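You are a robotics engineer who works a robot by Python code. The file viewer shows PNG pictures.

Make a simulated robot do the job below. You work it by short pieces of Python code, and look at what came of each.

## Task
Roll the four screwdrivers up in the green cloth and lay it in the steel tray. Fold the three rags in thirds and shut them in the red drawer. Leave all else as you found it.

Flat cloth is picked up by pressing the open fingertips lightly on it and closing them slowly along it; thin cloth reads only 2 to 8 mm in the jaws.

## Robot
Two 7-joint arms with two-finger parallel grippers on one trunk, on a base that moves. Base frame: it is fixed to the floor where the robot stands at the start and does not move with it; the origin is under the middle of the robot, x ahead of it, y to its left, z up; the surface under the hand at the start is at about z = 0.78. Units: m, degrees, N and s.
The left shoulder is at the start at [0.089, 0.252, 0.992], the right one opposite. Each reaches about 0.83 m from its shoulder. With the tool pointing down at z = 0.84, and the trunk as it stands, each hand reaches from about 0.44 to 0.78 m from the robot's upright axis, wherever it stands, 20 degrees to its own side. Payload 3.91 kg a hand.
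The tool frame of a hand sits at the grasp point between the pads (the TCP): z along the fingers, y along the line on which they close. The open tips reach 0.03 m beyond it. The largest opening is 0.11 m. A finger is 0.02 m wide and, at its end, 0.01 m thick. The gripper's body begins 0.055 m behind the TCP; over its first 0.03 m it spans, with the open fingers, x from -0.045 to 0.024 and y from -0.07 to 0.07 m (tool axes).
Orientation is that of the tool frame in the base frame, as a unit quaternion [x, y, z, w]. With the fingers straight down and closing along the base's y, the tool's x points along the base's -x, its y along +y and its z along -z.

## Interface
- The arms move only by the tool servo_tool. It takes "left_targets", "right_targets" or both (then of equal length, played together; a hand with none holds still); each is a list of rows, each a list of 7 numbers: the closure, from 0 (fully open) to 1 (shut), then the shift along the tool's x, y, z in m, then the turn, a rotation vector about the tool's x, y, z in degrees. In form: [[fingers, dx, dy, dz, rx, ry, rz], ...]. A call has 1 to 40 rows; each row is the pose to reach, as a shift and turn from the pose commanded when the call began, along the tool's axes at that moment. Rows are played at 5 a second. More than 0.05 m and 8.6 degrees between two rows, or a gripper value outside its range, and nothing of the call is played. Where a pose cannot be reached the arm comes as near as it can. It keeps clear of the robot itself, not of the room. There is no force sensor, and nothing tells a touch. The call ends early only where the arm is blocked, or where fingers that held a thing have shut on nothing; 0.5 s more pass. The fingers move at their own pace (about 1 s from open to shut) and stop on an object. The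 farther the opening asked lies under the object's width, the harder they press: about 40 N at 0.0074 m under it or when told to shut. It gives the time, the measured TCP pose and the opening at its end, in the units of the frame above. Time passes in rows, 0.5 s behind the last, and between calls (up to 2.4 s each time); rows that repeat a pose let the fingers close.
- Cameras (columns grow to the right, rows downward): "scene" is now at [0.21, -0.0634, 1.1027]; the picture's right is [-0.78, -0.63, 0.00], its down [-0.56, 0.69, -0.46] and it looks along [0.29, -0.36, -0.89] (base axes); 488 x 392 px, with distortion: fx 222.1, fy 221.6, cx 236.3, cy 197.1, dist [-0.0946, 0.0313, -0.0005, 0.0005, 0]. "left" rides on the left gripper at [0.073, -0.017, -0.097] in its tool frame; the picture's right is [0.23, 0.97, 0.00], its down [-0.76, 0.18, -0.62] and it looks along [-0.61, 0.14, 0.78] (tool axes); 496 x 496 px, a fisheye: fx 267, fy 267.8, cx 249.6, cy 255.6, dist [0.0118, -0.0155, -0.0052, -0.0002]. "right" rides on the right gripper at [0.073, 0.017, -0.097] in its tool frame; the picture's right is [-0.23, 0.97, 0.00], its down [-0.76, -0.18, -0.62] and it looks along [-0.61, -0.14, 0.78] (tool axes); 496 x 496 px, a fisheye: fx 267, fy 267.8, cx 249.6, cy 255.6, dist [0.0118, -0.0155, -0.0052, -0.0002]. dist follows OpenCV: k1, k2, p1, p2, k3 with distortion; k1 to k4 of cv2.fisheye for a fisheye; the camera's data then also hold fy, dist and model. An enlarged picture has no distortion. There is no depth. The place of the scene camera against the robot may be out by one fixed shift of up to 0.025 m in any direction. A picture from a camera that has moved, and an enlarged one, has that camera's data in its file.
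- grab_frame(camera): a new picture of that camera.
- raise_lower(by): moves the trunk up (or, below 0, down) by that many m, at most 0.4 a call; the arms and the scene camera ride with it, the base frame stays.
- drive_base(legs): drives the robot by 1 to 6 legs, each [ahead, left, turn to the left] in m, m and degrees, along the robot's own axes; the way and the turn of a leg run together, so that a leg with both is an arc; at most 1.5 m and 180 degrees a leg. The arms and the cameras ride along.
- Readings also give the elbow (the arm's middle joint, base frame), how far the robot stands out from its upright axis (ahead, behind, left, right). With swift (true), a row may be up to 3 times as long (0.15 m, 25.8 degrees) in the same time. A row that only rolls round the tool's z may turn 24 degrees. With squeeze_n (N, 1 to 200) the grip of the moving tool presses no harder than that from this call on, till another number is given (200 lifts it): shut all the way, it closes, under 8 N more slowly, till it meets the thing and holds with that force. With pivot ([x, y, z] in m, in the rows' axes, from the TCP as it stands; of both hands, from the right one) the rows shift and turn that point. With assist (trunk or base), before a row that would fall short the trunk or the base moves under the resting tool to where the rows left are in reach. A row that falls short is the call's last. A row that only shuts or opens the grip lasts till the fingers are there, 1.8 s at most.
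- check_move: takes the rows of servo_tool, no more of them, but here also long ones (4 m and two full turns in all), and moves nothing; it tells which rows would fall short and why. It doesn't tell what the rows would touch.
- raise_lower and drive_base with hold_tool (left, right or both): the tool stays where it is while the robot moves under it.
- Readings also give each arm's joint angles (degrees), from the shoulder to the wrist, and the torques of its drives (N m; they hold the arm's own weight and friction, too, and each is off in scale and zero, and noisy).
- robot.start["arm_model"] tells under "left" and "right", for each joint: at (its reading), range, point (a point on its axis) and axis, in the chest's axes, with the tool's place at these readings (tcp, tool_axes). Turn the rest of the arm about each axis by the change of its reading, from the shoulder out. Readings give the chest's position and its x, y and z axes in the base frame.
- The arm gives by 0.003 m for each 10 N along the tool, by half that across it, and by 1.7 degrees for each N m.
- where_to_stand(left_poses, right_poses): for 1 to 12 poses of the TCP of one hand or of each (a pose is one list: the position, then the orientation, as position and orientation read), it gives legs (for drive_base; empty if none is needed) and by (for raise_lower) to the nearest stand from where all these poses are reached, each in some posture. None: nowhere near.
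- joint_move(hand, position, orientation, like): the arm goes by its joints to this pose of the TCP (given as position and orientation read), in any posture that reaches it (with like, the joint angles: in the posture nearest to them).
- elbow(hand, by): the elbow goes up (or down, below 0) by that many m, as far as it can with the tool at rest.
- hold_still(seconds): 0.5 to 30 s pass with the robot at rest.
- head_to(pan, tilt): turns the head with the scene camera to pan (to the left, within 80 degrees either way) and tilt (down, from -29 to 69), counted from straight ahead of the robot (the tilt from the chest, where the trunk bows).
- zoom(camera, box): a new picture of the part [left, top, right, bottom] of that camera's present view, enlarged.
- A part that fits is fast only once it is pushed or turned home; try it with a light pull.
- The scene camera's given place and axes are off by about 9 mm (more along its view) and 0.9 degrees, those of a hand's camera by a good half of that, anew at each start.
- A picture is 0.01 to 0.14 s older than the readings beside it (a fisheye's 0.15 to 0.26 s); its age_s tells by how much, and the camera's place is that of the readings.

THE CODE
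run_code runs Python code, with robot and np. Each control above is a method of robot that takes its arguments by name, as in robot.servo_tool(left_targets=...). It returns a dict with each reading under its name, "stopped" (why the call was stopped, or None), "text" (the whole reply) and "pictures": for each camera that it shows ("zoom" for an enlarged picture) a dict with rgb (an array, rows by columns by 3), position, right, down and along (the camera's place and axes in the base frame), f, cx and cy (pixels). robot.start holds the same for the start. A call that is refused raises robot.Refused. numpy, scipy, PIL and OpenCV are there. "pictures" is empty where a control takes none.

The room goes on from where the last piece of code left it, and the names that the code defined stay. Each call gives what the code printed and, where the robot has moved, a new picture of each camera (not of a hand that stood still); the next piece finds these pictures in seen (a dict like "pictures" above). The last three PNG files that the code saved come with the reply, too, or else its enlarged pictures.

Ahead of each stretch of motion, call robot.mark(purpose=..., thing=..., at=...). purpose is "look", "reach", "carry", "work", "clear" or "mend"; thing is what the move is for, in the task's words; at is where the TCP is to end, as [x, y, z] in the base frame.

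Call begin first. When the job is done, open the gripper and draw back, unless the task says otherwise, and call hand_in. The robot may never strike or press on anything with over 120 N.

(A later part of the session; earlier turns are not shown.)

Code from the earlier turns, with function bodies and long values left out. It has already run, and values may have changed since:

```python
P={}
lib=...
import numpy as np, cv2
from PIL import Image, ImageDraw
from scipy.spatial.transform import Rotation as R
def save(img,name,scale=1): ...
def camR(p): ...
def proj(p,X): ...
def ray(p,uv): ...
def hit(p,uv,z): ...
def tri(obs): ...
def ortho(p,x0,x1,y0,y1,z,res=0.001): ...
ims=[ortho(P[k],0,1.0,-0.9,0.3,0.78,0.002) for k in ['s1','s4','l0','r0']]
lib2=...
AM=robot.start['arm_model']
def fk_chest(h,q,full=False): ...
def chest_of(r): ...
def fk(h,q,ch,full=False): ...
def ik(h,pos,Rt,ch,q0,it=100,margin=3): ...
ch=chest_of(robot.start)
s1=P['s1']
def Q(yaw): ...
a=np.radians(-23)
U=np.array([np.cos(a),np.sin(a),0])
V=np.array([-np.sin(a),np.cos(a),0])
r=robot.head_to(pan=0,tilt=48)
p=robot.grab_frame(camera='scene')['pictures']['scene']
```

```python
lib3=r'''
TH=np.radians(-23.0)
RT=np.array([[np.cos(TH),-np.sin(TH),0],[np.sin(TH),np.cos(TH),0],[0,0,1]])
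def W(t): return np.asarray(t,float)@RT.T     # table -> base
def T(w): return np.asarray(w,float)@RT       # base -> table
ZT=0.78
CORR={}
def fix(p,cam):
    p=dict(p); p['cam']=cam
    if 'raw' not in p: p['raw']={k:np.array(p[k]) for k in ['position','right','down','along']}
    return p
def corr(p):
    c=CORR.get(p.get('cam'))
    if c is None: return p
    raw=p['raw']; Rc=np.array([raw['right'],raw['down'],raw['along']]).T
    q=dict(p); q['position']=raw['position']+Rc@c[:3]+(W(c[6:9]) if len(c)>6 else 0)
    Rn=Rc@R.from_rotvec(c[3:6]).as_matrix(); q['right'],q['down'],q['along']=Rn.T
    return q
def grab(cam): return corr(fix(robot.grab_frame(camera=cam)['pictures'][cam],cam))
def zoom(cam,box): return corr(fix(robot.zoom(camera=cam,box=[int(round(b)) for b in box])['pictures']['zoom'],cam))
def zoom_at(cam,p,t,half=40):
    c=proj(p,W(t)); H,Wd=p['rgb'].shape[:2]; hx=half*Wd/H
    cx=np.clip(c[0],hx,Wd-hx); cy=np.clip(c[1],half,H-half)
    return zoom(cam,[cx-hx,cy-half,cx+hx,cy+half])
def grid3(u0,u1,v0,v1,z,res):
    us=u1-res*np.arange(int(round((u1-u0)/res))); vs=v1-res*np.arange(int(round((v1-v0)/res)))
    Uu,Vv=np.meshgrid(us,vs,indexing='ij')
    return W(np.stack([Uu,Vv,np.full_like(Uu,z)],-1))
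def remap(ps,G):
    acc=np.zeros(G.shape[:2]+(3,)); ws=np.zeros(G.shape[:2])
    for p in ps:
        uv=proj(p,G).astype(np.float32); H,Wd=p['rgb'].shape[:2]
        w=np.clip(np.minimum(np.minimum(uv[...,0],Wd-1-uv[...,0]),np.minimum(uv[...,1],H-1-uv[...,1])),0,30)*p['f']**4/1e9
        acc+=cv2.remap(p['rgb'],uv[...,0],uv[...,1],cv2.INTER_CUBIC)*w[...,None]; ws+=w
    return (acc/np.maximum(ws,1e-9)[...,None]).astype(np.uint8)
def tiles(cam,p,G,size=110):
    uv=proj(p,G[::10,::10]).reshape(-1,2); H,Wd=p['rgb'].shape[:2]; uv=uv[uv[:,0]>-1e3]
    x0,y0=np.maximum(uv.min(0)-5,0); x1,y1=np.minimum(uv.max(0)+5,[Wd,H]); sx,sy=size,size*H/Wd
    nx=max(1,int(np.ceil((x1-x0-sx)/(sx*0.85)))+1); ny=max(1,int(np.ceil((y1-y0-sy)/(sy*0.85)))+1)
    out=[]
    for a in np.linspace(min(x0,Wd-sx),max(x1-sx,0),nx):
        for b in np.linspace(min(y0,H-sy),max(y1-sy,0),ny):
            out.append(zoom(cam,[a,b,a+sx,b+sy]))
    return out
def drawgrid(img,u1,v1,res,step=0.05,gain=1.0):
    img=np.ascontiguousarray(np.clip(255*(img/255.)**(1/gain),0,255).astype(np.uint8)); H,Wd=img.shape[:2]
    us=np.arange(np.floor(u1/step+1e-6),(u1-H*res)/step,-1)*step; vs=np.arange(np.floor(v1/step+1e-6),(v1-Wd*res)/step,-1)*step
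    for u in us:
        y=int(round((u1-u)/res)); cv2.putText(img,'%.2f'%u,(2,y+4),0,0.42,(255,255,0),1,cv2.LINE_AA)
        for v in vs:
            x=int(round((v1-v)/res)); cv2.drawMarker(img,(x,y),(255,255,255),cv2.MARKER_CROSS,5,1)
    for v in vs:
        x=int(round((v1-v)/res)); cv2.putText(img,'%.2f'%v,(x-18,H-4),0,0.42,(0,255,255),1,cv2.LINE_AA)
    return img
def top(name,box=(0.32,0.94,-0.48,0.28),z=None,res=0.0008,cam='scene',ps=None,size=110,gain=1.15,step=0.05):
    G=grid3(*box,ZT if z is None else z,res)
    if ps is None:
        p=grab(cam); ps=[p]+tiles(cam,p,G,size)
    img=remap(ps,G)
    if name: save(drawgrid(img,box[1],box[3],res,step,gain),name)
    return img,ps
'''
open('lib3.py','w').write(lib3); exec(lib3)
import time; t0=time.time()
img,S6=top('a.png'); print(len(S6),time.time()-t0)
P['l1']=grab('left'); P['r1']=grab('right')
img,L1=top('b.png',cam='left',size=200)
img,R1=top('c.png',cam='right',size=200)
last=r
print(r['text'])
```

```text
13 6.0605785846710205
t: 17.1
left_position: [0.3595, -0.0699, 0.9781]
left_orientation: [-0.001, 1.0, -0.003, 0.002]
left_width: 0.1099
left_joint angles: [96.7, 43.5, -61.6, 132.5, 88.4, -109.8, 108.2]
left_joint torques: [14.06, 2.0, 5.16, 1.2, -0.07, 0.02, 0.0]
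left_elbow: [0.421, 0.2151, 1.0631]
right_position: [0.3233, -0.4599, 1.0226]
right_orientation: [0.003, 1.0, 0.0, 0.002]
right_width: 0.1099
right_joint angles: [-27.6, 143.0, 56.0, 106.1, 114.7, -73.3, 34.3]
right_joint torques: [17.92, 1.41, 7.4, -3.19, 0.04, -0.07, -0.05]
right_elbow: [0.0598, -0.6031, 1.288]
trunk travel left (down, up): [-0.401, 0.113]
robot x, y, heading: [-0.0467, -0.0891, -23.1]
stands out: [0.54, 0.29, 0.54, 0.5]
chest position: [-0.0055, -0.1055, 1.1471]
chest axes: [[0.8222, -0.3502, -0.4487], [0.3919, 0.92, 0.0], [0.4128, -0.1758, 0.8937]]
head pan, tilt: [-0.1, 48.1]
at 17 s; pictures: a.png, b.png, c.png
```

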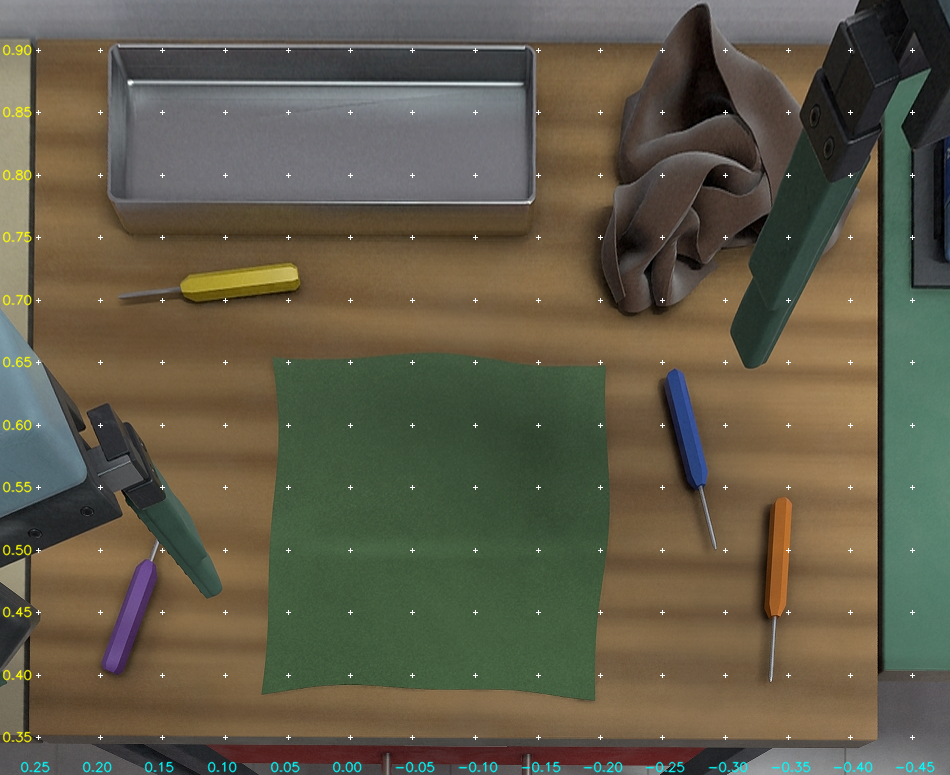

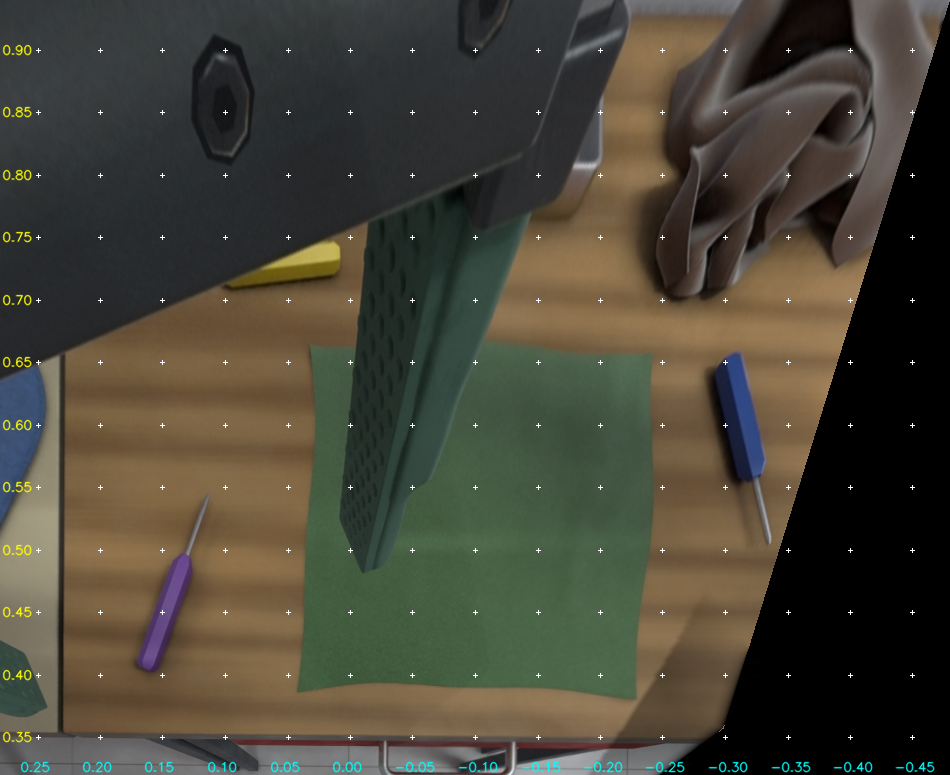

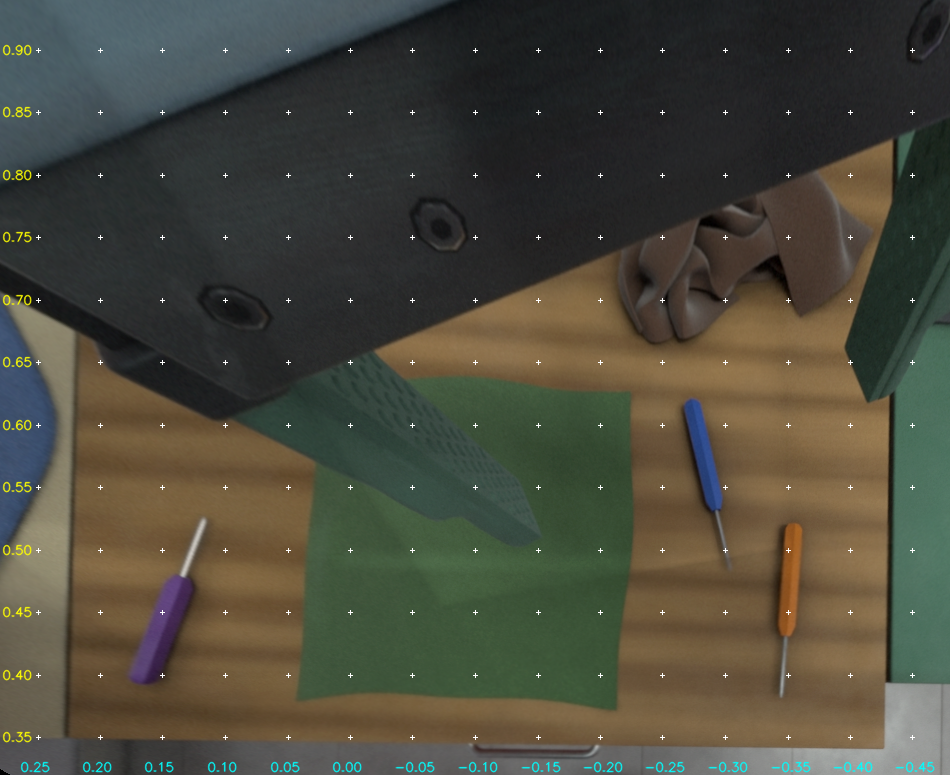

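```python
def pose(r,h): return np.array(r[h+'_position']),R.from_quat(r[h+'_orientation']).as_matrix()
def finger_pts(w=0.11):
    out=[]
    for s in (1,-1):
        out.append(np.array([[0.01,s*w/2,-0.03],[0.01,s*w/2,0.03],[-0.01,s*w/2,0.03],[-0.01,s*w/2,-0.03]]))
        out.append(np.array([[0.01,s*w/2,0.03],[0.01,s*(w/2+0.01),0.03],[-0.01,s*(w/2+0.01),0.03],[-0.01,s*w/2,0.03]]))
    return out
def overlay(p,r,hs=('left','right'),gain=1.6):
    im=np.ascontiguousarray((255*(p['rgb']/255.)**(1/gain)).astype(np.uint8))
    for h in hs:
        x,Rm=pose(r,h)
        for f in finger_pts(r[h+'_width']):
            uv=proj(p,f@Rm.T+x)
            if (np.abs(uv)<3000).all(): cv2.polylines(im,[(uv*16).astype(np.int32)],False,(255,0,0),1,cv2.LINE_AA,4)
    return im
Z={}
ims=[]
for h in ['left','right']:
    x,Rm=pose(last,h); row=[]
    for s in (1,-1):
        z=zoom_at(h,P[h[0]+'1'],T(x+Rm@[0,s*0.058,0.02]),55); Z[h,s]=z; row.append(overlay(z,last,[h]))
    ims.append(np.hstack(row))
save(np.vstack(ims),'a.png')
P['s6']=S6[0]
ims=[]
for h in ['left','right']:
    x,Rm=pose(last,h); row=[]
    for s in (1,-1):
        z=zoom_at('scene',P['s6'],T(x+Rm@[0,s*0.058,0.0]),33); Z['s',h,s]=z; row.append(overlay(z,last,[h]))
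    ims.append(np.hstack(row))
save(np.vstack(ims),'b.png')
for k,c in [('l0','left'),('r0','right'),('s1','scene'),('s4','scene'),('s2','scene'),('s5','scene')]: P[k]=fix(P[k],c)
i1,_=top(None,ps=[P['l0']],box=(0.32,0.68,-0.48,0.28)); i2,_=top(None,ps=[P['r0']],box=(0.32,0.68,-0.48,0.28))
save(np.vstack([drawgrid(i1,0.68,0.28,0.0008),drawgrid(i2,0.68,0.28,0.0008)]),'c.png')
```

```text
at 17 s; pictures: a.png, b.png, c.png
```

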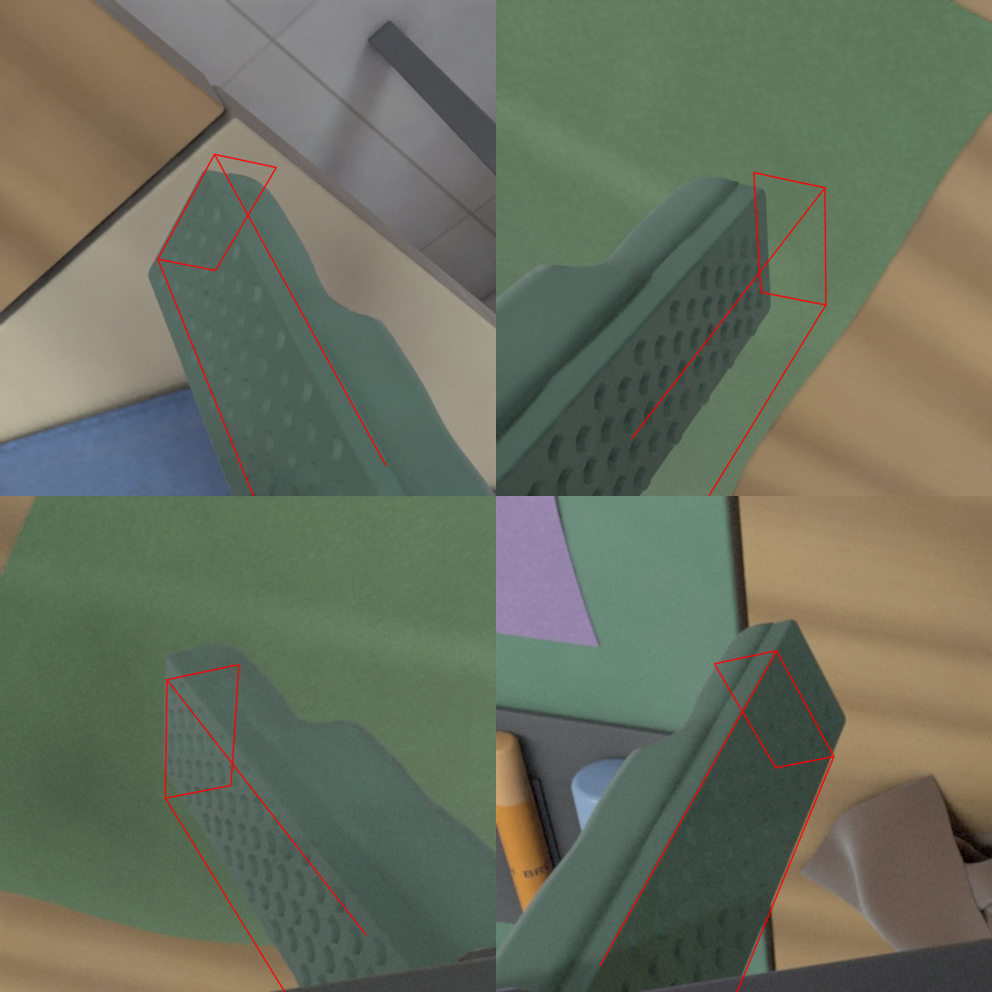

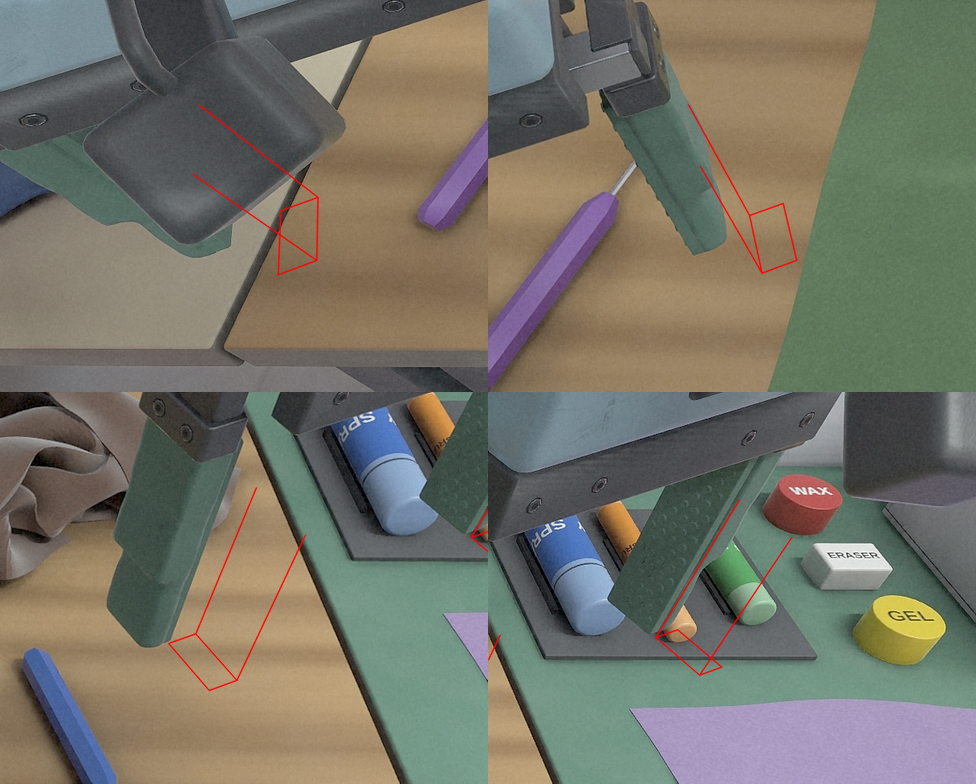

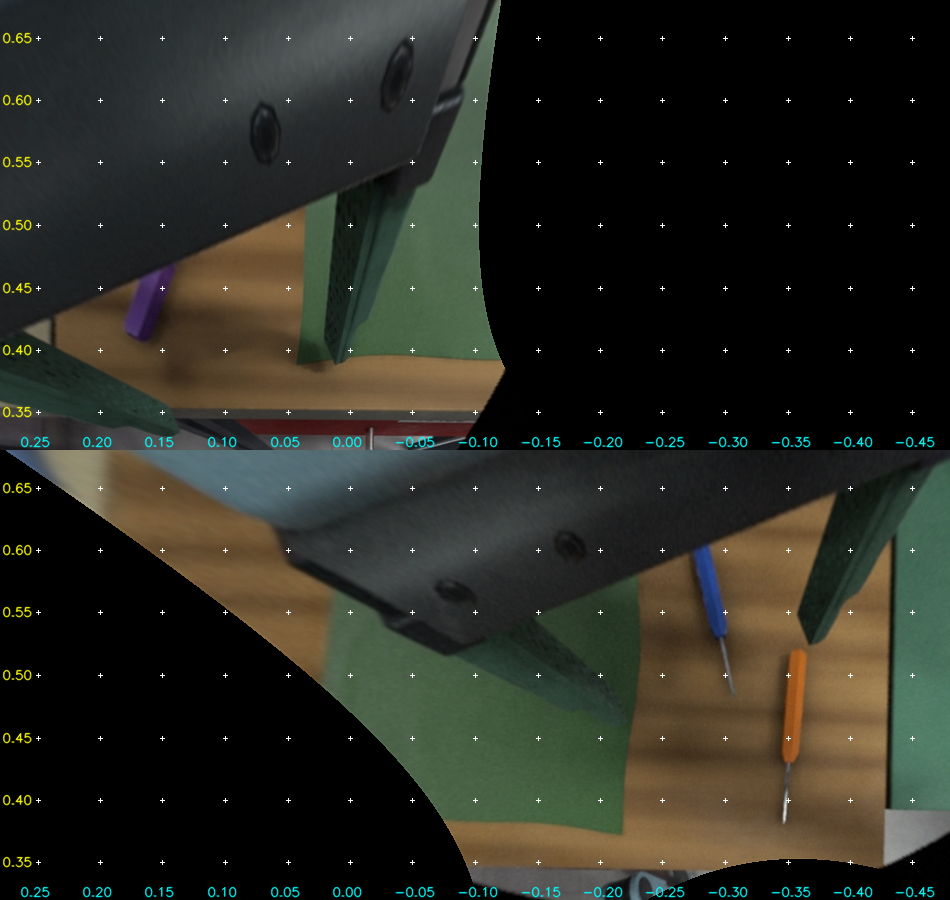

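```python
from scipy.optimize import least_squares
def op(x,y,u1=0.94,v1=0.28,res=0.0008,z=0.78): return W([u1-y*res,v1-x*res,z])
OBS=[]  # (pic, uv, feature name or 3D pt, sigma px)
def add(p,d,**k):
    for n,xy in d.items(): OBS.append((p,proj(p,op(*xy,**k)),n,0.6))
add(P['s6'],dict(cFL=(262,694),cFR=(595,700),cBR=(606,366),cBL=(272,357),tFR=(877,741),otip=(771,681),btip=(716,549)))
add(P['l1'],dict(cFL=(297,691),cFR=(636,699),cBR=(652,353),cBL=(310,345),ptip=(208,495),btip=(770,543),tFL=(63,733)))
add(P['r1'],dict(cFL=(296,700),cFR=(617,710),cBR=(631,392),ptip=(205,519),btip=(729,568),otip=(781,697),tFR=(885,748),tFL=(70,738)))
add(P['l0'],dict(cFL=(297,364)),u1=0.68)
add(P['r0'],dict(cFR=(622,834-450),otip=(784,823-450),btip=(734,694-450),tFR=(883,868-450)),u1=0.68)
OBS.append((Z['s','left',1],np.array([216,348.]),'tFL',4))
for n,uv in dict(cFR=(368.3,354.7),cBR=(300.3,244),cBL=(194,258.5),otip=(432,324.5)).items(): OBS.append((P['s1'],np.array(uv),n,1.0))
def fpt(h,s,xs): x,Rm=pose(last,h); return x+Rm@[0.01*xs,s*0.055,0.03]
for (h,s,xs),uv in {('left',1,1):(206,170),('left',1,-1):(149,274),('left',-1,1):(269,190),('left',-1,-1):(275,305),('right',1,1):(166,161),('right',1,-1):(168,279),('right',-1,1):(298,124),('right',-1,-1):(349,224)}.items():
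    OBS.append((Z[h,s],np.array(uv,float),fpt(h,s,xs),4))
for (h,s,xs),uv in {('left',-1,1):(206,254),('right',1,1):(167,250),('right',-1,1):(167,245),('right',-1,-1):(120,210)}.items():
    OBS.append((Z['s',h,s],np.array(uv,float),fpt(h,s,xs),8))
names=sorted({o[2] for o in OBS if isinstance(o[2],str)})
X0={n:hit(*[(o[0],o[1]) for o in OBS if isinstance(o[2],str) and o[2]==n][0],0.78)[:2] for n in names}
dz={n:(0.008 if 'tip' in n else (0.001 if n[0]=='c' else 0)) for n in names}
def unpack(x):
    CORR['scene']=x[:9]; CORR['left']=x[9:15]; CORR['right']=x[15:21]
    return {n:np.r_[x[22+2*i:24+2*i],x[21]+dz[n]] for i,n in enumerate(names)}
def res(x):
    F=unpack(x); out=[]
    for p,uv,n,sg in OBS: out+=list((proj(corr(p),F[n] if isinstance(n,str) else n)-uv)/sg)
    out+=list(x[:3]/0.006)+list(x[3:6]/0.01)+list(x[6:9]/0.013)+list(x[9:12]/0.004)+list(x[12:15]/0.007)+list(x[15:18]/0.004)+list(x[18:21]/0.007)+[(x[21]-0.78)/0.01]
    return np.array(out)
x0=np.r_[np.zeros(21),0.78,np.concatenate([X0[n] for n in names])]
sol=least_squares(res,x0,loss='soft_l1',x_scale=0.01); F=unpack(sol.x)
np.set_printoptions(suppress=True,precision=4,linewidth=150)
print(CORR,sol.x[21]); 
rr=res(sol.x)
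for i,o in enumerate(OBS): print(o[0]['cam'],o[2] if isinstance(o[2],str) else 'fing',(rr[2*i:2*i+2]).round(1),end='; ')
print({n:T(F[n]).round(4) for n in names})
ZT=float(sol.x[21])
img,_=top('a.png',ps=[corr(p) for p in S6],z=ZT+0.008)
```

```text
{'scene': array([ 0.0038, -0.0014,  0.0023,  0.0028,  0.0077,  0.008 , -0.0051, -0.014 , -0.0125]), 'left': array([ 0.0035, -0.0019,  0.0098,  0.0097,  0.0043,  0.0141]), 'right': array([ 0.0003,  0.0051, -0.0043, -0.0013, -0.0084, -0.0029])} 0.7768315748835453
scene cFL [-0.1 -1. ]; scene cFR [0.5 0.4]; scene cBR [0.  0.3]; scene cBL [0.3 0. ]; scene tFR [-1.  -1.6]; scene otip [0.2 1. ]; scene btip [ 0.5 -0.1]; left cFL [-1.7  0.4]; left cFR [0.3 0.2]; left cBR [ 0.3 -1.1]; left cBL [ 0.1 -0.3]; left ptip [-0.2 -0.3]; left btip [0.2 0.1]; left tFL [-0.2  0.2]; right cFL [0.1 0.4]; right cFR [-1.  -0.4]; right cBR [-0.   0.9]; right ptip [0.8 0.5]; right btip [-2.9 -1.3]; right otip [-1.3 -1. ]; right tFR [-0.7  0.5]; right tFL [0.8 0. ]; left cFL [ 0.7 -0.7]; right cFR [0.6 0.5]; right otip [0.6 1.4]; right btip [0.9 0.5]; right tFR [-0.1 -2.8]; scene tFL [0.3 0.4]; scene cFR [ 0.5 -0.1]; scene cBR [-0.3 -0.3]; scene cBL [-0.7 -0.8]; scene otip [0.1 0.5]; left fing [ 0.5 -1.6]; left fing [0.2 0.4]; left fing [-0.6  1.3]; left fing [-0.3  4. ]; right fing [-0.6 -1.1]; right fing [-1.4 -1.2]; right fing [ 0.2 -0.4]; right fing [1.1 0.9]; scene fing [-1.7 -0.3]; scene fing [1.1 0.3]; scene fing [-0.8  0.3]; scene fing [-0.4  0.1]; {'btip': array([ 0.4875, -0.3081,  0.7848]), 'cBL': array([0.646 , 0.0358, 0.7778]), 'cBR': array([ 0.6354, -0.2254,  0.7778]), 'cFL': array([0.3831, 0.0473, 0.7778]), 'cFR': array([ 0.3736, -0.2144,  0.7778]), 'otip': array([ 0.3836, -0.3483,  0.7848]), 'ptip': array([0.5279, 0.1134, 0.7848]), 'tFL':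 array([0.3517, 0.232 , 0.7768]), 'tFR': array([ 0.3419, -0.4343,  0.7768])}
at 17 s; pictures: a.png
```

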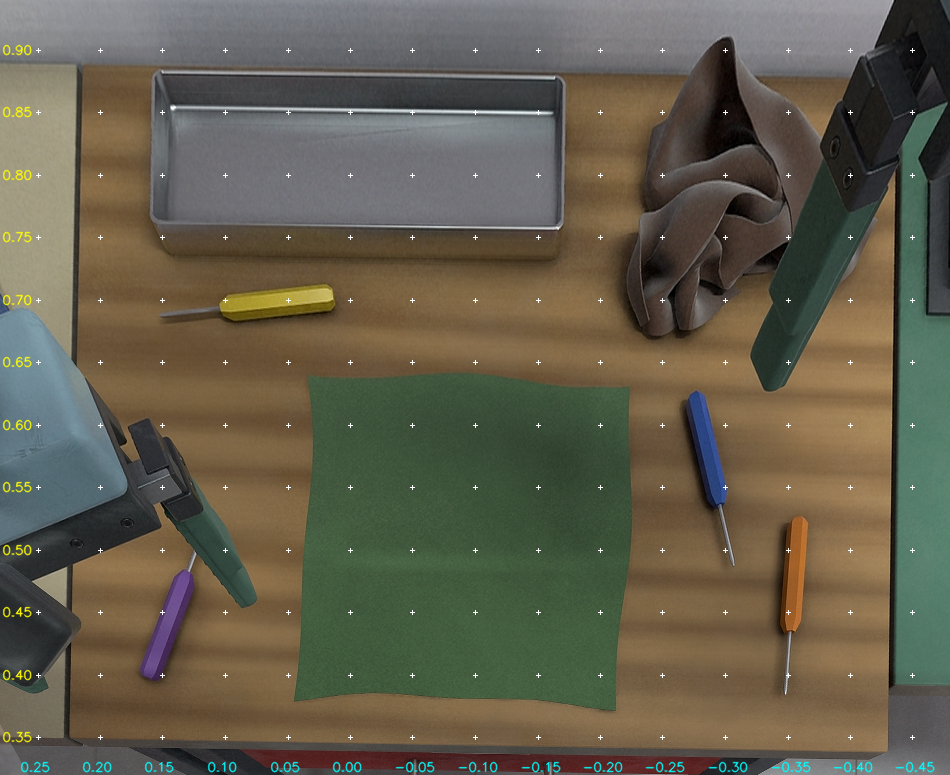

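```python
lib4=r'''
from scipy.interpolate import PchipInterpolator
R0=R.from_quat([0,1,0,0]).as_matrix()
OFF={'left':np.zeros(3),'right':np.zeros(3)}   # told = true + OFF (table axes)
# pose vector: fingertip centre u,v,h (over the bench), yaw, lean (body to the wall +), side (body to the left +), opening
def rot(p): return RT@R.from_rotvec(np.radians([-p[5],p[4],0])).as_matrix()@R.from_euler('z',p[3],degrees=True).as_matrix()@R0
def tcp(h,p):
    Rm=rot(p); return W(np.array([p[0],p[1],p[2]+ZT])+OFF[h])-0.03*Rm[:,2],Rm
def vec(h,r,yaw0=None):
    x=np.array(r[h+'_position']); Rm=R.from_quat(r[h+'_orientation']).as_matrix()
    t=T(x+0.03*Rm[:,2])-OFF[h]; up=T(-Rm[:,2]); ax=np.cross([0,0,1],up); n=np.linalg.norm(ax)
    rv=ax/n*np.arctan2(n,up[2]) if n>1e-9 else np.zeros(3)
    Y=R.from_rotvec(-rv).as_matrix()@RT.T@Rm@R0.T; yaw=np.degrees(np.arctan2(Y[1,0],Y[0,0]))
    if yaw0 is not None: yaw=yaw0+(yaw-yaw0+180)%360-180
    return np.array([t[0],t[1],t[2]-ZT,yaw,np.degrees(rv[1]),-np.degrees(rv[0]),r[h+'_width']])
CMD={}; ST={}
def sync(r,hs=('left','right'),keepw=True):
    ST['r']=r
    for h in hs:
        v=vec(h,r,CMD[h][3] if h in CMD else None)
        if h in CMD and keepw: v[6]=CMD[h][6]
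        CMD[h]=v
def fill(cur,k):
    k=dict(k) if isinstance(k,dict) else {n:x for n,x in zip('u v h yaw lean side w'.split(),k) if x is not None}
    p=cur.copy()
    for i,n in enumerate('u v h yaw lean side w'.split()):
        if n in k: p[i]=k[n]
        if 'd'+n in k: p[i]+=k['d'+n]
    return p
def plan(L=None,Rr=None,n=None,sp=0.036,an=6.5,start=None):
    keys={h:k for h,k in (('left',L),('right',Rr)) if k is not None}
    K={}
    for h,ks in keys.items():
        c=[(start or CMD)[h].copy()]
        for k in ks: c.append(fill(c[-1],k))
        K[h]=np.array(c)
    m=len(next(iter(K.values())))-1
    assert all(len(k)==m+1 for k in K.values())
    ns=[]
    for i in range(m):
        need=1
        for h,k in K.items():
            a,Ra=tcp(h,k[i]); b,Rb=tcp(h,k[i+1])
            ang=max(np.degrees(R.from_matrix(Ra.T@Rb).magnitude()),abs(k[i+1][3]-k[i][3]))
            need=max(need,np.linalg.norm(b-a)/sp,ang/an)
        ns.append(max(int(np.ceil(need-1e-6)),(n[i] or 1) if n else 1))
    for it in range(60):
        ts=np.r_[0,np.cumsum(ns)]; out={}; bad=None
        for h,k in K.items():
            if m==1: 
                s=np.arange(ts[-1]+1)/ts[-1]; s=0.5*s+0.5*(3*s*s-2*s**3); out[h]=k[0]+s[:,None]*(k[1]-k[0])
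            else: out[h]=PchipInterpolator(ts,k)(np.arange(ts[-1]+1))
            ps=[tcp(h,p) for p in out[h]]
            for j in range(ts[-1]):
                rv=np.degrees(R.from_matrix(ps[j][1].T@ps[j+1][1]).as_rotvec())
                if np.linalg.norm(ps[j+1][0]-ps[j][0])>0.048 or np.linalg.norm(rv)>8.4: bad=np.searchsorted(ts,j,side='right')-1
        if bad is None: break
        ns[bad]+=1
    return {h:o[1:] for h,o in out.items()}
def rows(h,ps,start):
    x0,Rs=tcp(h,start); out=[]; prev=np.zeros(3)
    for p in ps:
        x,Rm=tcp(h,p); rv=R.from_matrix(Rs.T@Rm).as_rotvec(); a=np.linalg.norm(rv)
        if a>1e-6:
            alt=rv*(a-2*np.pi)/a
            if np.linalg.norm(alt-prev)<np.linalg.norm(rv-prev): rv=alt
        prev=rv
        out.append([float(np.clip(1-p[6]/0.11,0,1))]+[float(c) for c in Rs.T@(x-x0)]+[float(c) for c in np.degrees(rv)])
    return out
def chk(tr,start=None):
    N=len(next(iter(tr.values()))); idx=np.unique(np.round(np.linspace(0,N-1,min(N,40))).astype(int))
    r=robot.check_move(**{h+'_targets':rows(h,p[idx],CMD[h]) for h,p in tr.items()})
    return r['text']
def show(r=None):
    r=r or ST['r']
    for h in ('left','right'):
        v=vec(h,r,CMD[h][3]); d=v-CMD[h]
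        print(h[0].upper(),'at',np.round(v[:3],4),np.round(v[3:6],1),'w %.4f'%v[6],'err mm',np.round(d[:3]*1000,1),np.round(d[3:6],1),'q',np.round(r[h+'_joint angles']).astype(int),'tq',np.round(r[h+'_joint torques'][:6],1))
    b=r['robot x, y, heading']; print('t',r['t'],'base',T([b[0],b[1],0])[:2].round(3),b[2],'chest',T(r['chest position']).round(3),'stopped:',r['stopped'])
def play(tr,quiet=False,**kw):
    N=len(next(iter(tr.values()))); nch=int(np.ceil(N/40)); ed=np.round(np.linspace(0,N,nch+1)).astype(int)
    for a,b in zip(ed[:-1],ed[1:]):
        r=robot.servo_tool(**{h+'_targets':rows(h,p[a:b],CMD[h]) for h,p in tr.items()},**kw); ST['r']=r
        for h,p in tr.items(): CMD[h]=p[b-1].copy()
        extra=[l for l in r['text'].split('\n') if not l.startswith(('t:','left_','right_','trunk travel','robot x','stands out','chest ','head pan'))]
        if extra: print('NOTE',extra)
        if r['stopped']:
            show(r); sync(r,list(tr)); raise RuntimeError('stopped: '+str(r['stopped']))
    if not quiet: print(N,'rows'); show(r)
    return r
def go(L=None,Rr=None,n=None,sp=0.036,an=6.5,quiet=False,**kw): return play(plan(L,Rr,n,sp,an),quiet,**kw)
def mark(purpose,thing,t): robot.mark(purpose=purpose,thing=thing,at=[float(c) for c in W([t[0],t[1],t[2]+ZT+0.03])])
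def simq(h,ps,ch=None,q=None,every=1):
    r=ST['r']; ch=ch or chest_of(r); q=np.array(r[h+'_joint angles']) if q is None else q; out=[]
    for p in ps:
        x,Rm=tcp(h,p); q,e=ik(h,x,Rm,ch,q); out.append((q.copy(),e))
    return out
'''
open('lib4.py','w').write(lib4); exec(lib4)
sync(last); show()
for k in ['l0','l1','r1','r0']: P[k]=corr(P[k])
print('wheels',T(hit(P['l1'],[(290,25),(232,3)],0.03)),T(hit(P['r1'],[(350,18),(293,6),(405,14)],0.03)))
print('l0',T(hit(P['l0'],[(370,50),(325,38),(250,20)],0.05)))
z=zoom('left',[150,0,400,120]); z2=zoom('right',[230,0,480,120]); save(np.hstack([z['rgb'],z2['rgb']]),'a.png')
z=zoom('scene',[130,270,330,370]); save(z['rgb'],'b.png',2); Z['drawer']=z
# handle by triangulation
print('handle L',T(tri([(P['l1'],(187,61)),(corr(P['s6']),(203.5,325)),(P['r1'],(414,73))])[0]))
print('handle R',T(tri([(P['l1'],(115,28)),(corr(P['s6']),(255.5,325)),(P['r1'],(353,50))])[0]))
```

```text
L at [0.3584 0.076  0.1713] [23.1 -0.3  0.2] w 0.1099 err mm [0. 0. 0.] [0. 0. 0.] q [  97   44  -62  132   88 -110  108] tq [14.1  2.   5.2  1.2 -0.1  0. ]
R at [ 0.4774 -0.297   0.2158] [22.7 -0.2 -0.1] w 0.1099 err mm [0. 0. 0.] [0. 0. 0.] q [-28 143  56 106 115 -73  34] tq [17.9  1.4  7.4 -3.2  0.  -0.1]
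t 17.1 base [-0.008 -0.1  ] -23.1 chest [ 0.036 -0.099  1.147] stopped: None
wheels [[ 0.0385  0.0329  0.03  ]
 [ 0.0856 -0.1843  0.03  ]] [[ 0.0639  0.0149  0.03  ]
 [ 0.0849 -0.2083  0.03  ]
 [-0.0786  0.2461  0.03  ]]
l0 [[-0.0384  0.268   0.05  ]
 [ 0.0412  0.1387  0.05  ]
 [ 0.1396 -0.0691  0.05  ]]
handle L [ 0.3211 -0.0435  0.6864]
handle R [ 0.323  -0.1656  0.6915]
at 17 s; pictures: a.png, b.png
```

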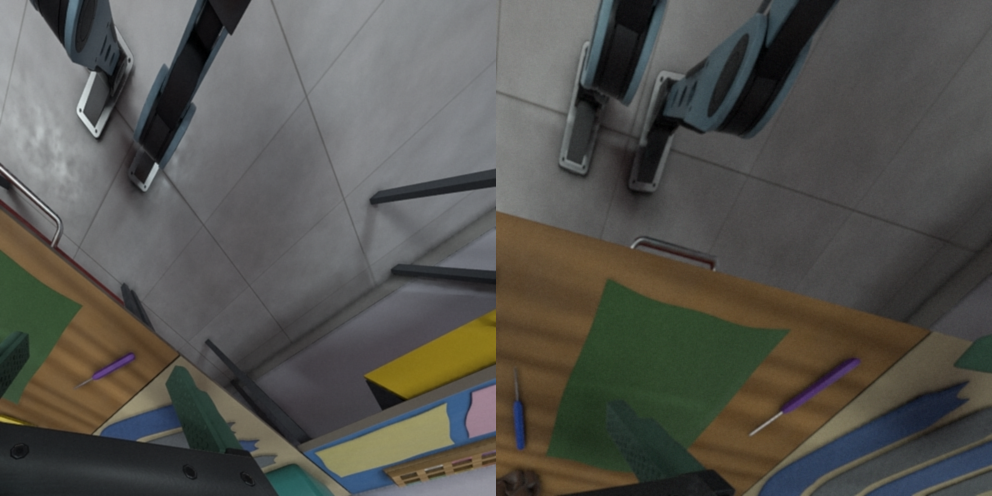

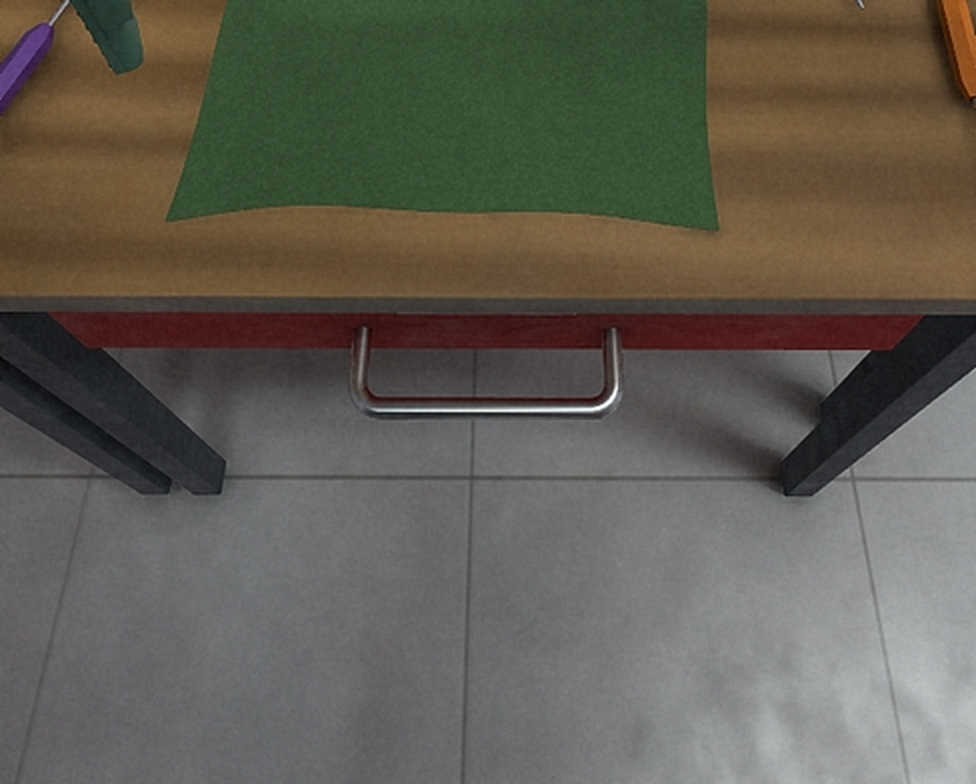

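```python
ch0=chest_of(ST['r'])
def chest_at(du=0,dz=0,dv=0):
    # linear model from the two trunk heights seen
    c,Rc=ch0; f=dz/0.15
    return c+W([du-0.028*f,dv,0.1436*f]), R.from_rotvec(W([0,1,0])*np.radians(-9.55*f)).as_matrix()@Rc
def test(h,keys,ch,q=None):
    cur=CMD[h].copy(); q=np.array(ST['r'][h+'_joint angles']) if q is None else q
    for name,k in keys:
        nx=fill(cur,k); o=simq(h,[cur+(nx-cur)*s for s in np.linspace(0.1,1,10)],ch,q); q,e=o[-1]; cur=nx
        x=fk(h,q,ch,True)[2]
        print('  ',h,name,np.round(q).astype(int),'err %.3f'%e,'elbow',T(x[3]).round(2),'wrist',T(x[5]).round(2))
for du,dz in [(0.10,0),(0.13,0)]:
    print(du,dz); ch=chest_at(du,dz)
    test('left',[('purple',[0.44,0.147,0,-20,0,0]),('place',[0.565,-0.02,0,-90,0,0]),('yellow',[0.70,0.057,0,95,0,0]),('mid',[0.6,0.0,0,0,0,0]),('edge',[0.63,-0.02,0,-90,0,0]),('l+30',[0.55,-0.02,0,-90,30,0]),('l-55',[0.50,-0.02,0,-90,-55,0]),('tray',[0.80,0.06,0.01,-90,-30,0])],ch)
    test('right',[('orange',[0.48,-0.355,0,177,0,0]),('place',[0.565,-0.16,0,90,0,0]),('blue',[0.58,-0.286,0,193,0,0]),('edge',[0.63,-0.16,0,90,0,0]),('l+30',[0.55,-0.16,0,90,30,0]),('l-55',[0.50,-0.16,0,90,-55,0]),('tray',[0.80,-0.08,0.01,90,-30,0])],ch)
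```

```text
0.1 0
   left purple [ 136   46 -144  131   72  -52   66] err 0.000 elbow [0.39 0.38 1.19] wrist [0.44 0.15 1.  ]
   left place [ 127   15 -129   98   97  -53  -13] err 0.000 elbow [0.48 0.21 1.18] wrist [ 0.56 -0.02  1.  ]
   left yellow [ 126   10 -141   65  126  -52  133] err 0.000 elbow [0.48 0.19 1.17] wrist [0.7  0.06 1.  ]
   left mid [ 129   13 -135   91  106  -49   67] err 0.000 elbow [0.48 0.21 1.19] wrist [0.6 0.  1. ]
   left edge [ 123   13 -125   81  102  -58  -27] err 0.000 elbow [0.48 0.2  1.15] wrist [ 0.63 -0.02  1.  ]
   left l+30 [ 114   11 -119   69  124  -80  -42] err 0.000 elbow [0.49 0.19 1.11] wrist [ 0.66 -0.02  0.97]
   left l-55 [ 117   -1 -144  128   20  -98   63] err 0.000 elbow [0.49 0.13 1.11] wrist [ 0.32 -0.02  0.9 ]
   left tray [ 125   11 -142   67   87  -31  -21] err 0.000 elbow [0.48 0.2  1.16] wrist [0.69 0.06 0.98]
   right orange [ -47  132   42  124   78  -54 -102] err 0.000 elbow [ 0.39 -0.58  1.18] wrist [ 0.48 -0.35  1.  ]
   right place [-63 144  67 111  80 -56 -12] err 0.076 elbow [ 0.44 -0.52  1.13] wrist [ 0.53 -0.25  1.01]
   right blue [ -63  144   64  101   85  -65 -127] err 0.000 elbow [ 0.44 -0.53  1.13] wrist [ 0.58 -0.29  1.  ]
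   right edge [-63 144  68 104  83 -53 -21] err 0.095 elbow [ 0.44 -0.52  1.13] wrist [ 0.57 -0.27  1.02]
   right l+30 [-63 144  67 101 111 -62 -31] err 0.109 elbow [ 0.44 -0.52  1.13] wrist [ 0.58 -0.28  1.01]
   right l-55 [-63 144  47 138   5 -71  34] err 0.099 elbow [ 0.44 -0.53  1.12] wrist [ 0.36 -0.27  0.96]
   right tray [-63 144  67 100  46 -35  -4] err 0.187 elbow [ 0.44 -0.52  1.13] wrist [ 0.59 -0.28  1.01]
0.13 0
   left purple [ 134   48 -144  137   66  -54   71] err 0.000 elbow [0.41 0.39 1.19] wrist [0.44 0.15 1.  ]
   left place [ 129   15 -130  104   94  -51   -6] err 0.000 elbow [0.51 0.22 1.19] wrist [ 0.56 -0.02  1.  ]
   left yellow [ 129   14 -140   75  120  -50  140] err 0.000 elbow [0.51 0.21 1.18] wrist [0.7  0.06 1.  ]
   left mid [ 131   15 -135   98  101  -48   74] err 0.000 elbow [0.51 0.22 1.2 ] wrist [0.6 0.  1. ]
   left edge [ 124   14 -127   89  100  -56  -20] err 0.000 elbow [0.51 0.21 1.17] wrist [ 0.63 -0.02  1.  ]
   left l+30 [ 116   14 -120   78  123  -76  -37] err 0.000 elbow [0.51 0.21 1.12] wrist [ 0.66 -0.02  0.97]
   left l-55 [ 114   -3 -144  131   21 -104   65] err 0.000 elbow [0.51 0.12 1.1 ] wrist [ 0.32 -0.02  0.9 ]
   left tray [ 128   12 -144   77   77  -31   -9] err 0.000 elbow [0.51 0.21 1.18] wrist [0.69 0.06 0.98]
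   right orange [-45 132  38 129  73 -53 -96] err 0.000 elbow [ 0.41 -0.59  1.19] wrist [ 0.48 -0.35  1.  ]
   right place [-63 144  67 115  78 -57  -8] err 0.069 elbow [ 0.47 -0.53  1.13] wrist [ 0.54 -0.25  1.01]
   right blue [ -62  142   63  108   83  -65 -122] err 0.000 elbow [ 0.46 -0.54  1.13] wrist [ 0.58 -0.29  1.  ]
   right edge [-63 144  68 107  82 -54 -17] err 0.085 elbow [ 0.47 -0.52  1.13] wrist [ 0.59 -0.26  1.02]
   right l+30 [-63 144  66 104 111 -62 -28] err 0.099 elbow [ 0.47 -0.53  1.13] wrist [ 0.6  -0.27  1.01]
   right l-55 [-63 144  45 141   4 -72  35] err 0.106 elbow [ 0.47 -0.53  1.12] wrist [ 0.38 -0.28  0.96]
   right tray [-63 144  67 103  45 -37  -2] err 0.174 elbow [ 0.47 -0.52  1.13] wrist [ 0.6  -0.27  1.01]
at 17 s; pictures: none, as the robot has not moved
```

```python
ch=chest_at(0.11,0)
q0=np.array(ST['r']['right_joint angles'])
for tgt in ([0.58,-0.286,0.09,193,0,0,0.05],[0.48,-0.355,0.09,177,0,0,0.05]):
  for seed in ([90,45,-80,110,90,-90,-110],[70,50,-60,110,90,-100,-110],[110,40,-110,110,90,-70,-110]):
    x,Rm=tcp('right',tgt); q1,e=ik('right',x,Rm,ch,seed)
    print(np.round(q1),round(e,4),'elbow',T(fk('right',q1,ch,True)[2][3]).round(2))
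    print(np.array([T(fk('right',q0+(q1-q0)*s,ch)[0]) for s in np.linspace(0,1,7)]).round(2).tolist())
```

```text
[ 101.   42.  -79.  108.   79.  -94. -128.] 0.0 elbow [ 0.42 -0.55  1.07]
[[0.59, -0.3, 1.02], [0.58, -0.49, 1.06], [0.53, -0.6, 1.03], [0.5, -0.61, 0.95], [0.52, -0.52, 0.89], [0.56, -0.39, 0.87], [0.58, -0.29, 0.9]]
[  88.   38.  -62.  108.   71. -105. -131.] 0.0 elbow [ 0.41 -0.54  1.02]
[[0.59, -0.3, 1.02], [0.58, -0.48, 1.06], [0.53, -0.6, 1.03], [0.5, -0.61, 0.95], [0.51, -0.54, 0.88], [0.55, -0.41, 0.87], [0.58, -0.29, 0.9]]
[ 122.   41. -106.  108.   90.  -77. -127.] 0.0 elbow [ 0.43 -0.55  1.15]
[[0.59, -0.3, 1.02], [0.58, -0.5, 1.06], [0.53, -0.6, 1.02], [0.51, -0.58, 0.94], [0.54, -0.47, 0.88], [0.57, -0.35, 0.88], [0.58, -0.29, 0.9]]
[  97.   61.  -78.  131.   79.  -92. -109.] 0.0003 elbow [ 0.34 -0.63  1.08]
[[0.59, -0.3, 1.02], [0.57, -0.46, 1.05], [0.51, -0.56, 1.04], [0.47, -0.58, 0.98], [0.46, -0.52, 0.92], [0.47, -0.44, 0.89], [0.48, -0.35, 0.9]]
[  79.   58.  -57.  131.   75. -102. -111.] 0.0002 elbow [ 0.33 -0.62  1.03]
[[0.59, -0.3, 1.02], [0.57, -0.46, 1.05], [0.52, -0.55, 1.03], [0.47, -0.58, 0.98], [0.46, -0.53, 0.92], [0.47, -0.45, 0.89], [0.48, -0.35, 0.9]]
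[ 125.   61. -110.  131.   85.  -78. -107.] 0.0 elbow [ 0.35 -0.63  1.15]
[[0.59, -0.3, 1.02], [0.57, -0.48, 1.06], [0.51, -0.58, 1.03], [0.47, -0.58, 0.96], [0.48, -0.49, 0.91], [0.48, -0.4, 0.89], [0.48, -0.35, 0.9]]
at 17 s; pictures: none, as the robot has not moved
```

```python
mark('reach','orange screwdriver',[0.481,-0.356,0.07])
r=robot.drive_base(legs=[[0.11,0.005,0]]); sync(r); show(r)
tgt=np.array([0.481,-0.356,0.075,175.8,0,0,0.11]); x,Rm=tcp('right',tgt)
r=robot.joint_move(hand='right',position=list(x),orientation=list(R.from_matrix(Rm).as_quat()),like=[97,61,-78,131,79,-92,-109])
CMD['right']=tgt; ST['r']=r; show(r)
mark('reach','purple and orange screwdrivers',[0.441,0.145,0.04])
tr=plan([[0.441,0.145,0.04,-20.3,0,0,0.05]],[dict(h=0.04,w=0.05)])
print(chk(tr))
```

```text
L at [0.4671 0.0807 0.1715] [23.1 -0.3  0.2] w 0.1099 err mm [0. 0. 0.] [0. 0. 0.] q [  97   44  -62  132   88 -110  108] tq [14.   2.4  5.4  1.4 -0.1 -0. ]
R at [ 0.5865 -0.2925  0.216 ] [22.7 -0.2 -0.1] w 0.1099 err mm [0. 0. 0.] [0. 0. 0.] q [-28 143  56 106 115 -73  34] tq [18.   1.1  7.4 -3.1  0.  -0. ]
t 18.9 base [ 0.101 -0.094] -23.1 chest [ 0.145 -0.095  1.147] stopped: None
L at [0.4679 0.0807 0.1713] [23.1 -0.3  0.2] w 0.1099 err mm [ 0.8 -0.  -0.2] [0. 0. 0.] q [  97   44  -62  132   88 -110  108] tq [14.4  2.3  5.7  1.6 -0.   0. ]
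R at [ 0.4811 -0.3557  0.0743] [175.8   0.2   0.2] w 0.1099 err mm [ 0.1  0.3 -0.7] [0.  0.2 0.2] q [  93   62  -76  130   77  -92 -109] tq [13.3  2.1  7.3  1.2 -0.  -0.2]
t 24.3 base [ 0.102 -0.094] -23.1 chest [ 0.146 -0.095  1.147] stopped: None
every row is in reach
at 24 s; pictures: scene, right, left
```

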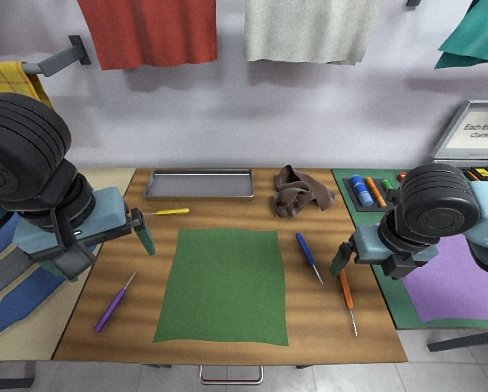

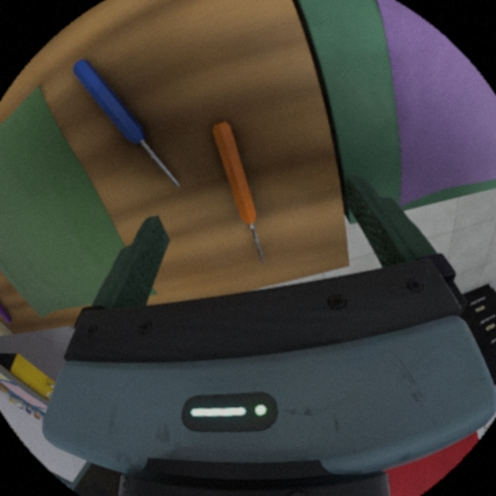

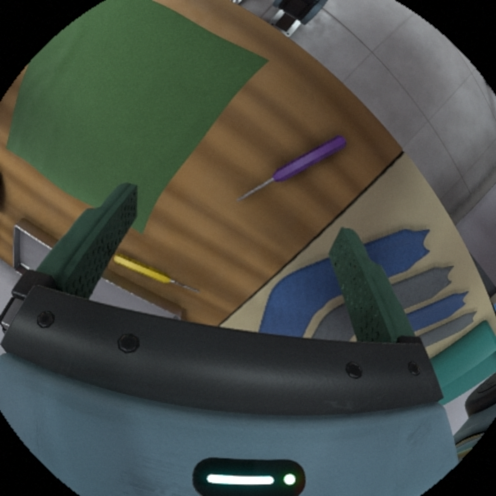

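```python
img,S7=top('a.png',box=(0.32,0.94,-0.48,0.28),z=0.78); img,L2=top('b.png',cam='left',size=200,z=0.78); img,R2=top('c.png',cam='right',size=200,z=0.78)
```

```text
at 24 s; pictures: a.png, b.png, c.png
```

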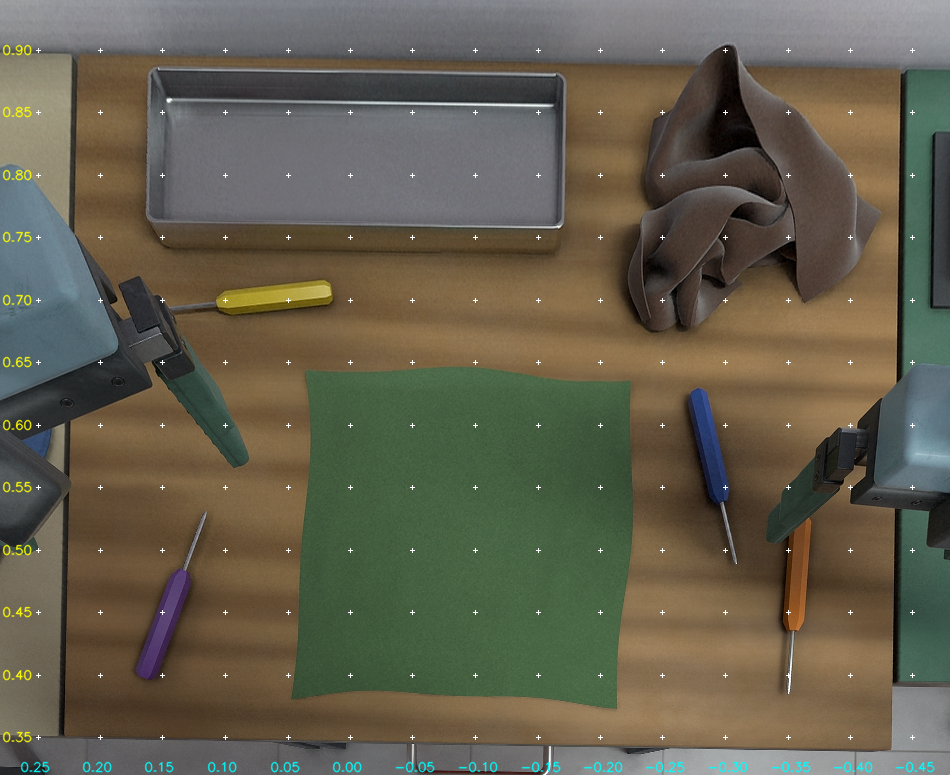

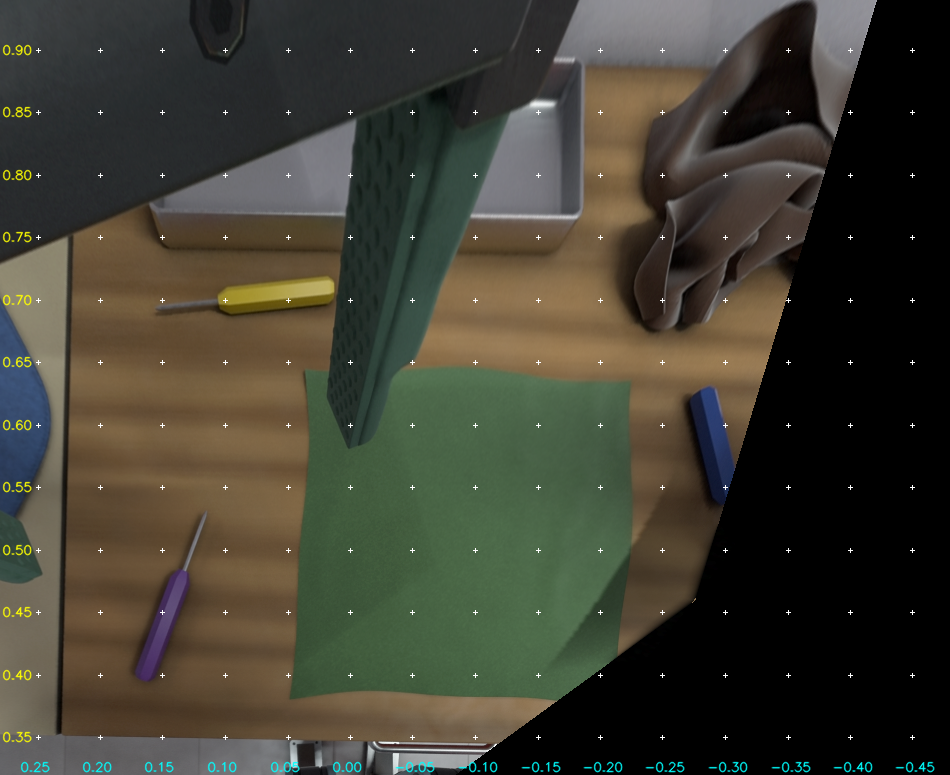

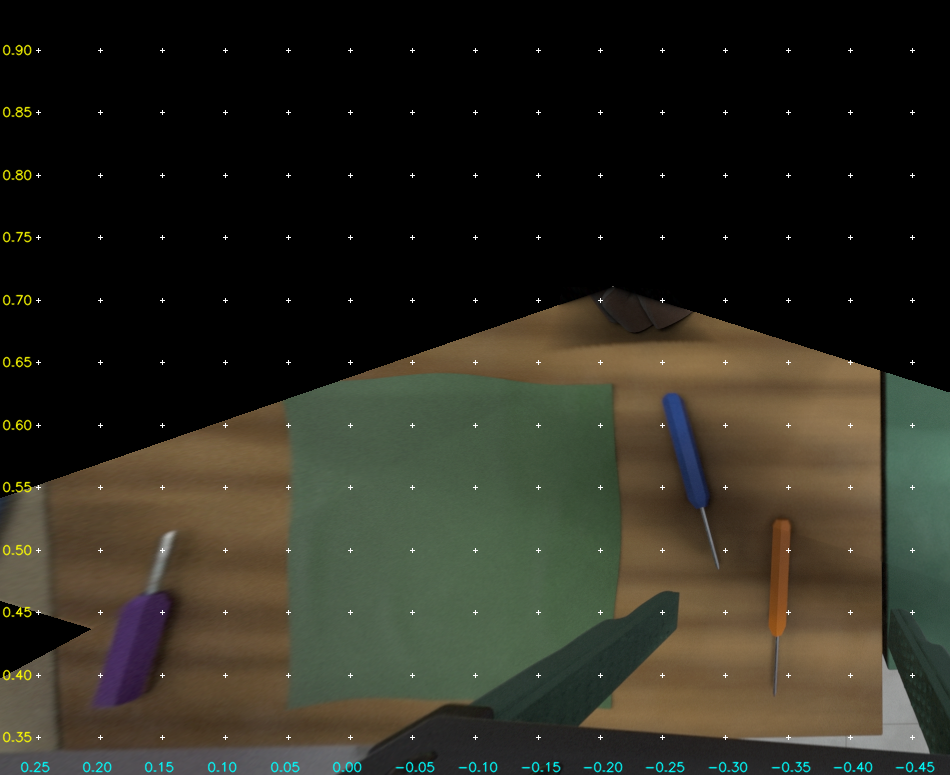

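```python
r=ST['r']; ims=[]
for h,s in [('right',-1),('left',-1)]:
    x,Rm=pose(r,h); z=zoom_at('scene',S7[0],T(x+Rm@[0,s*0.058,0.01]),33); Z['s7',h,s]=z; ims.append(overlay(z,r,[h]))
save(np.hstack(ims),'a.png'); r7=r
```

```text
at 24 s; pictures: a.png
```

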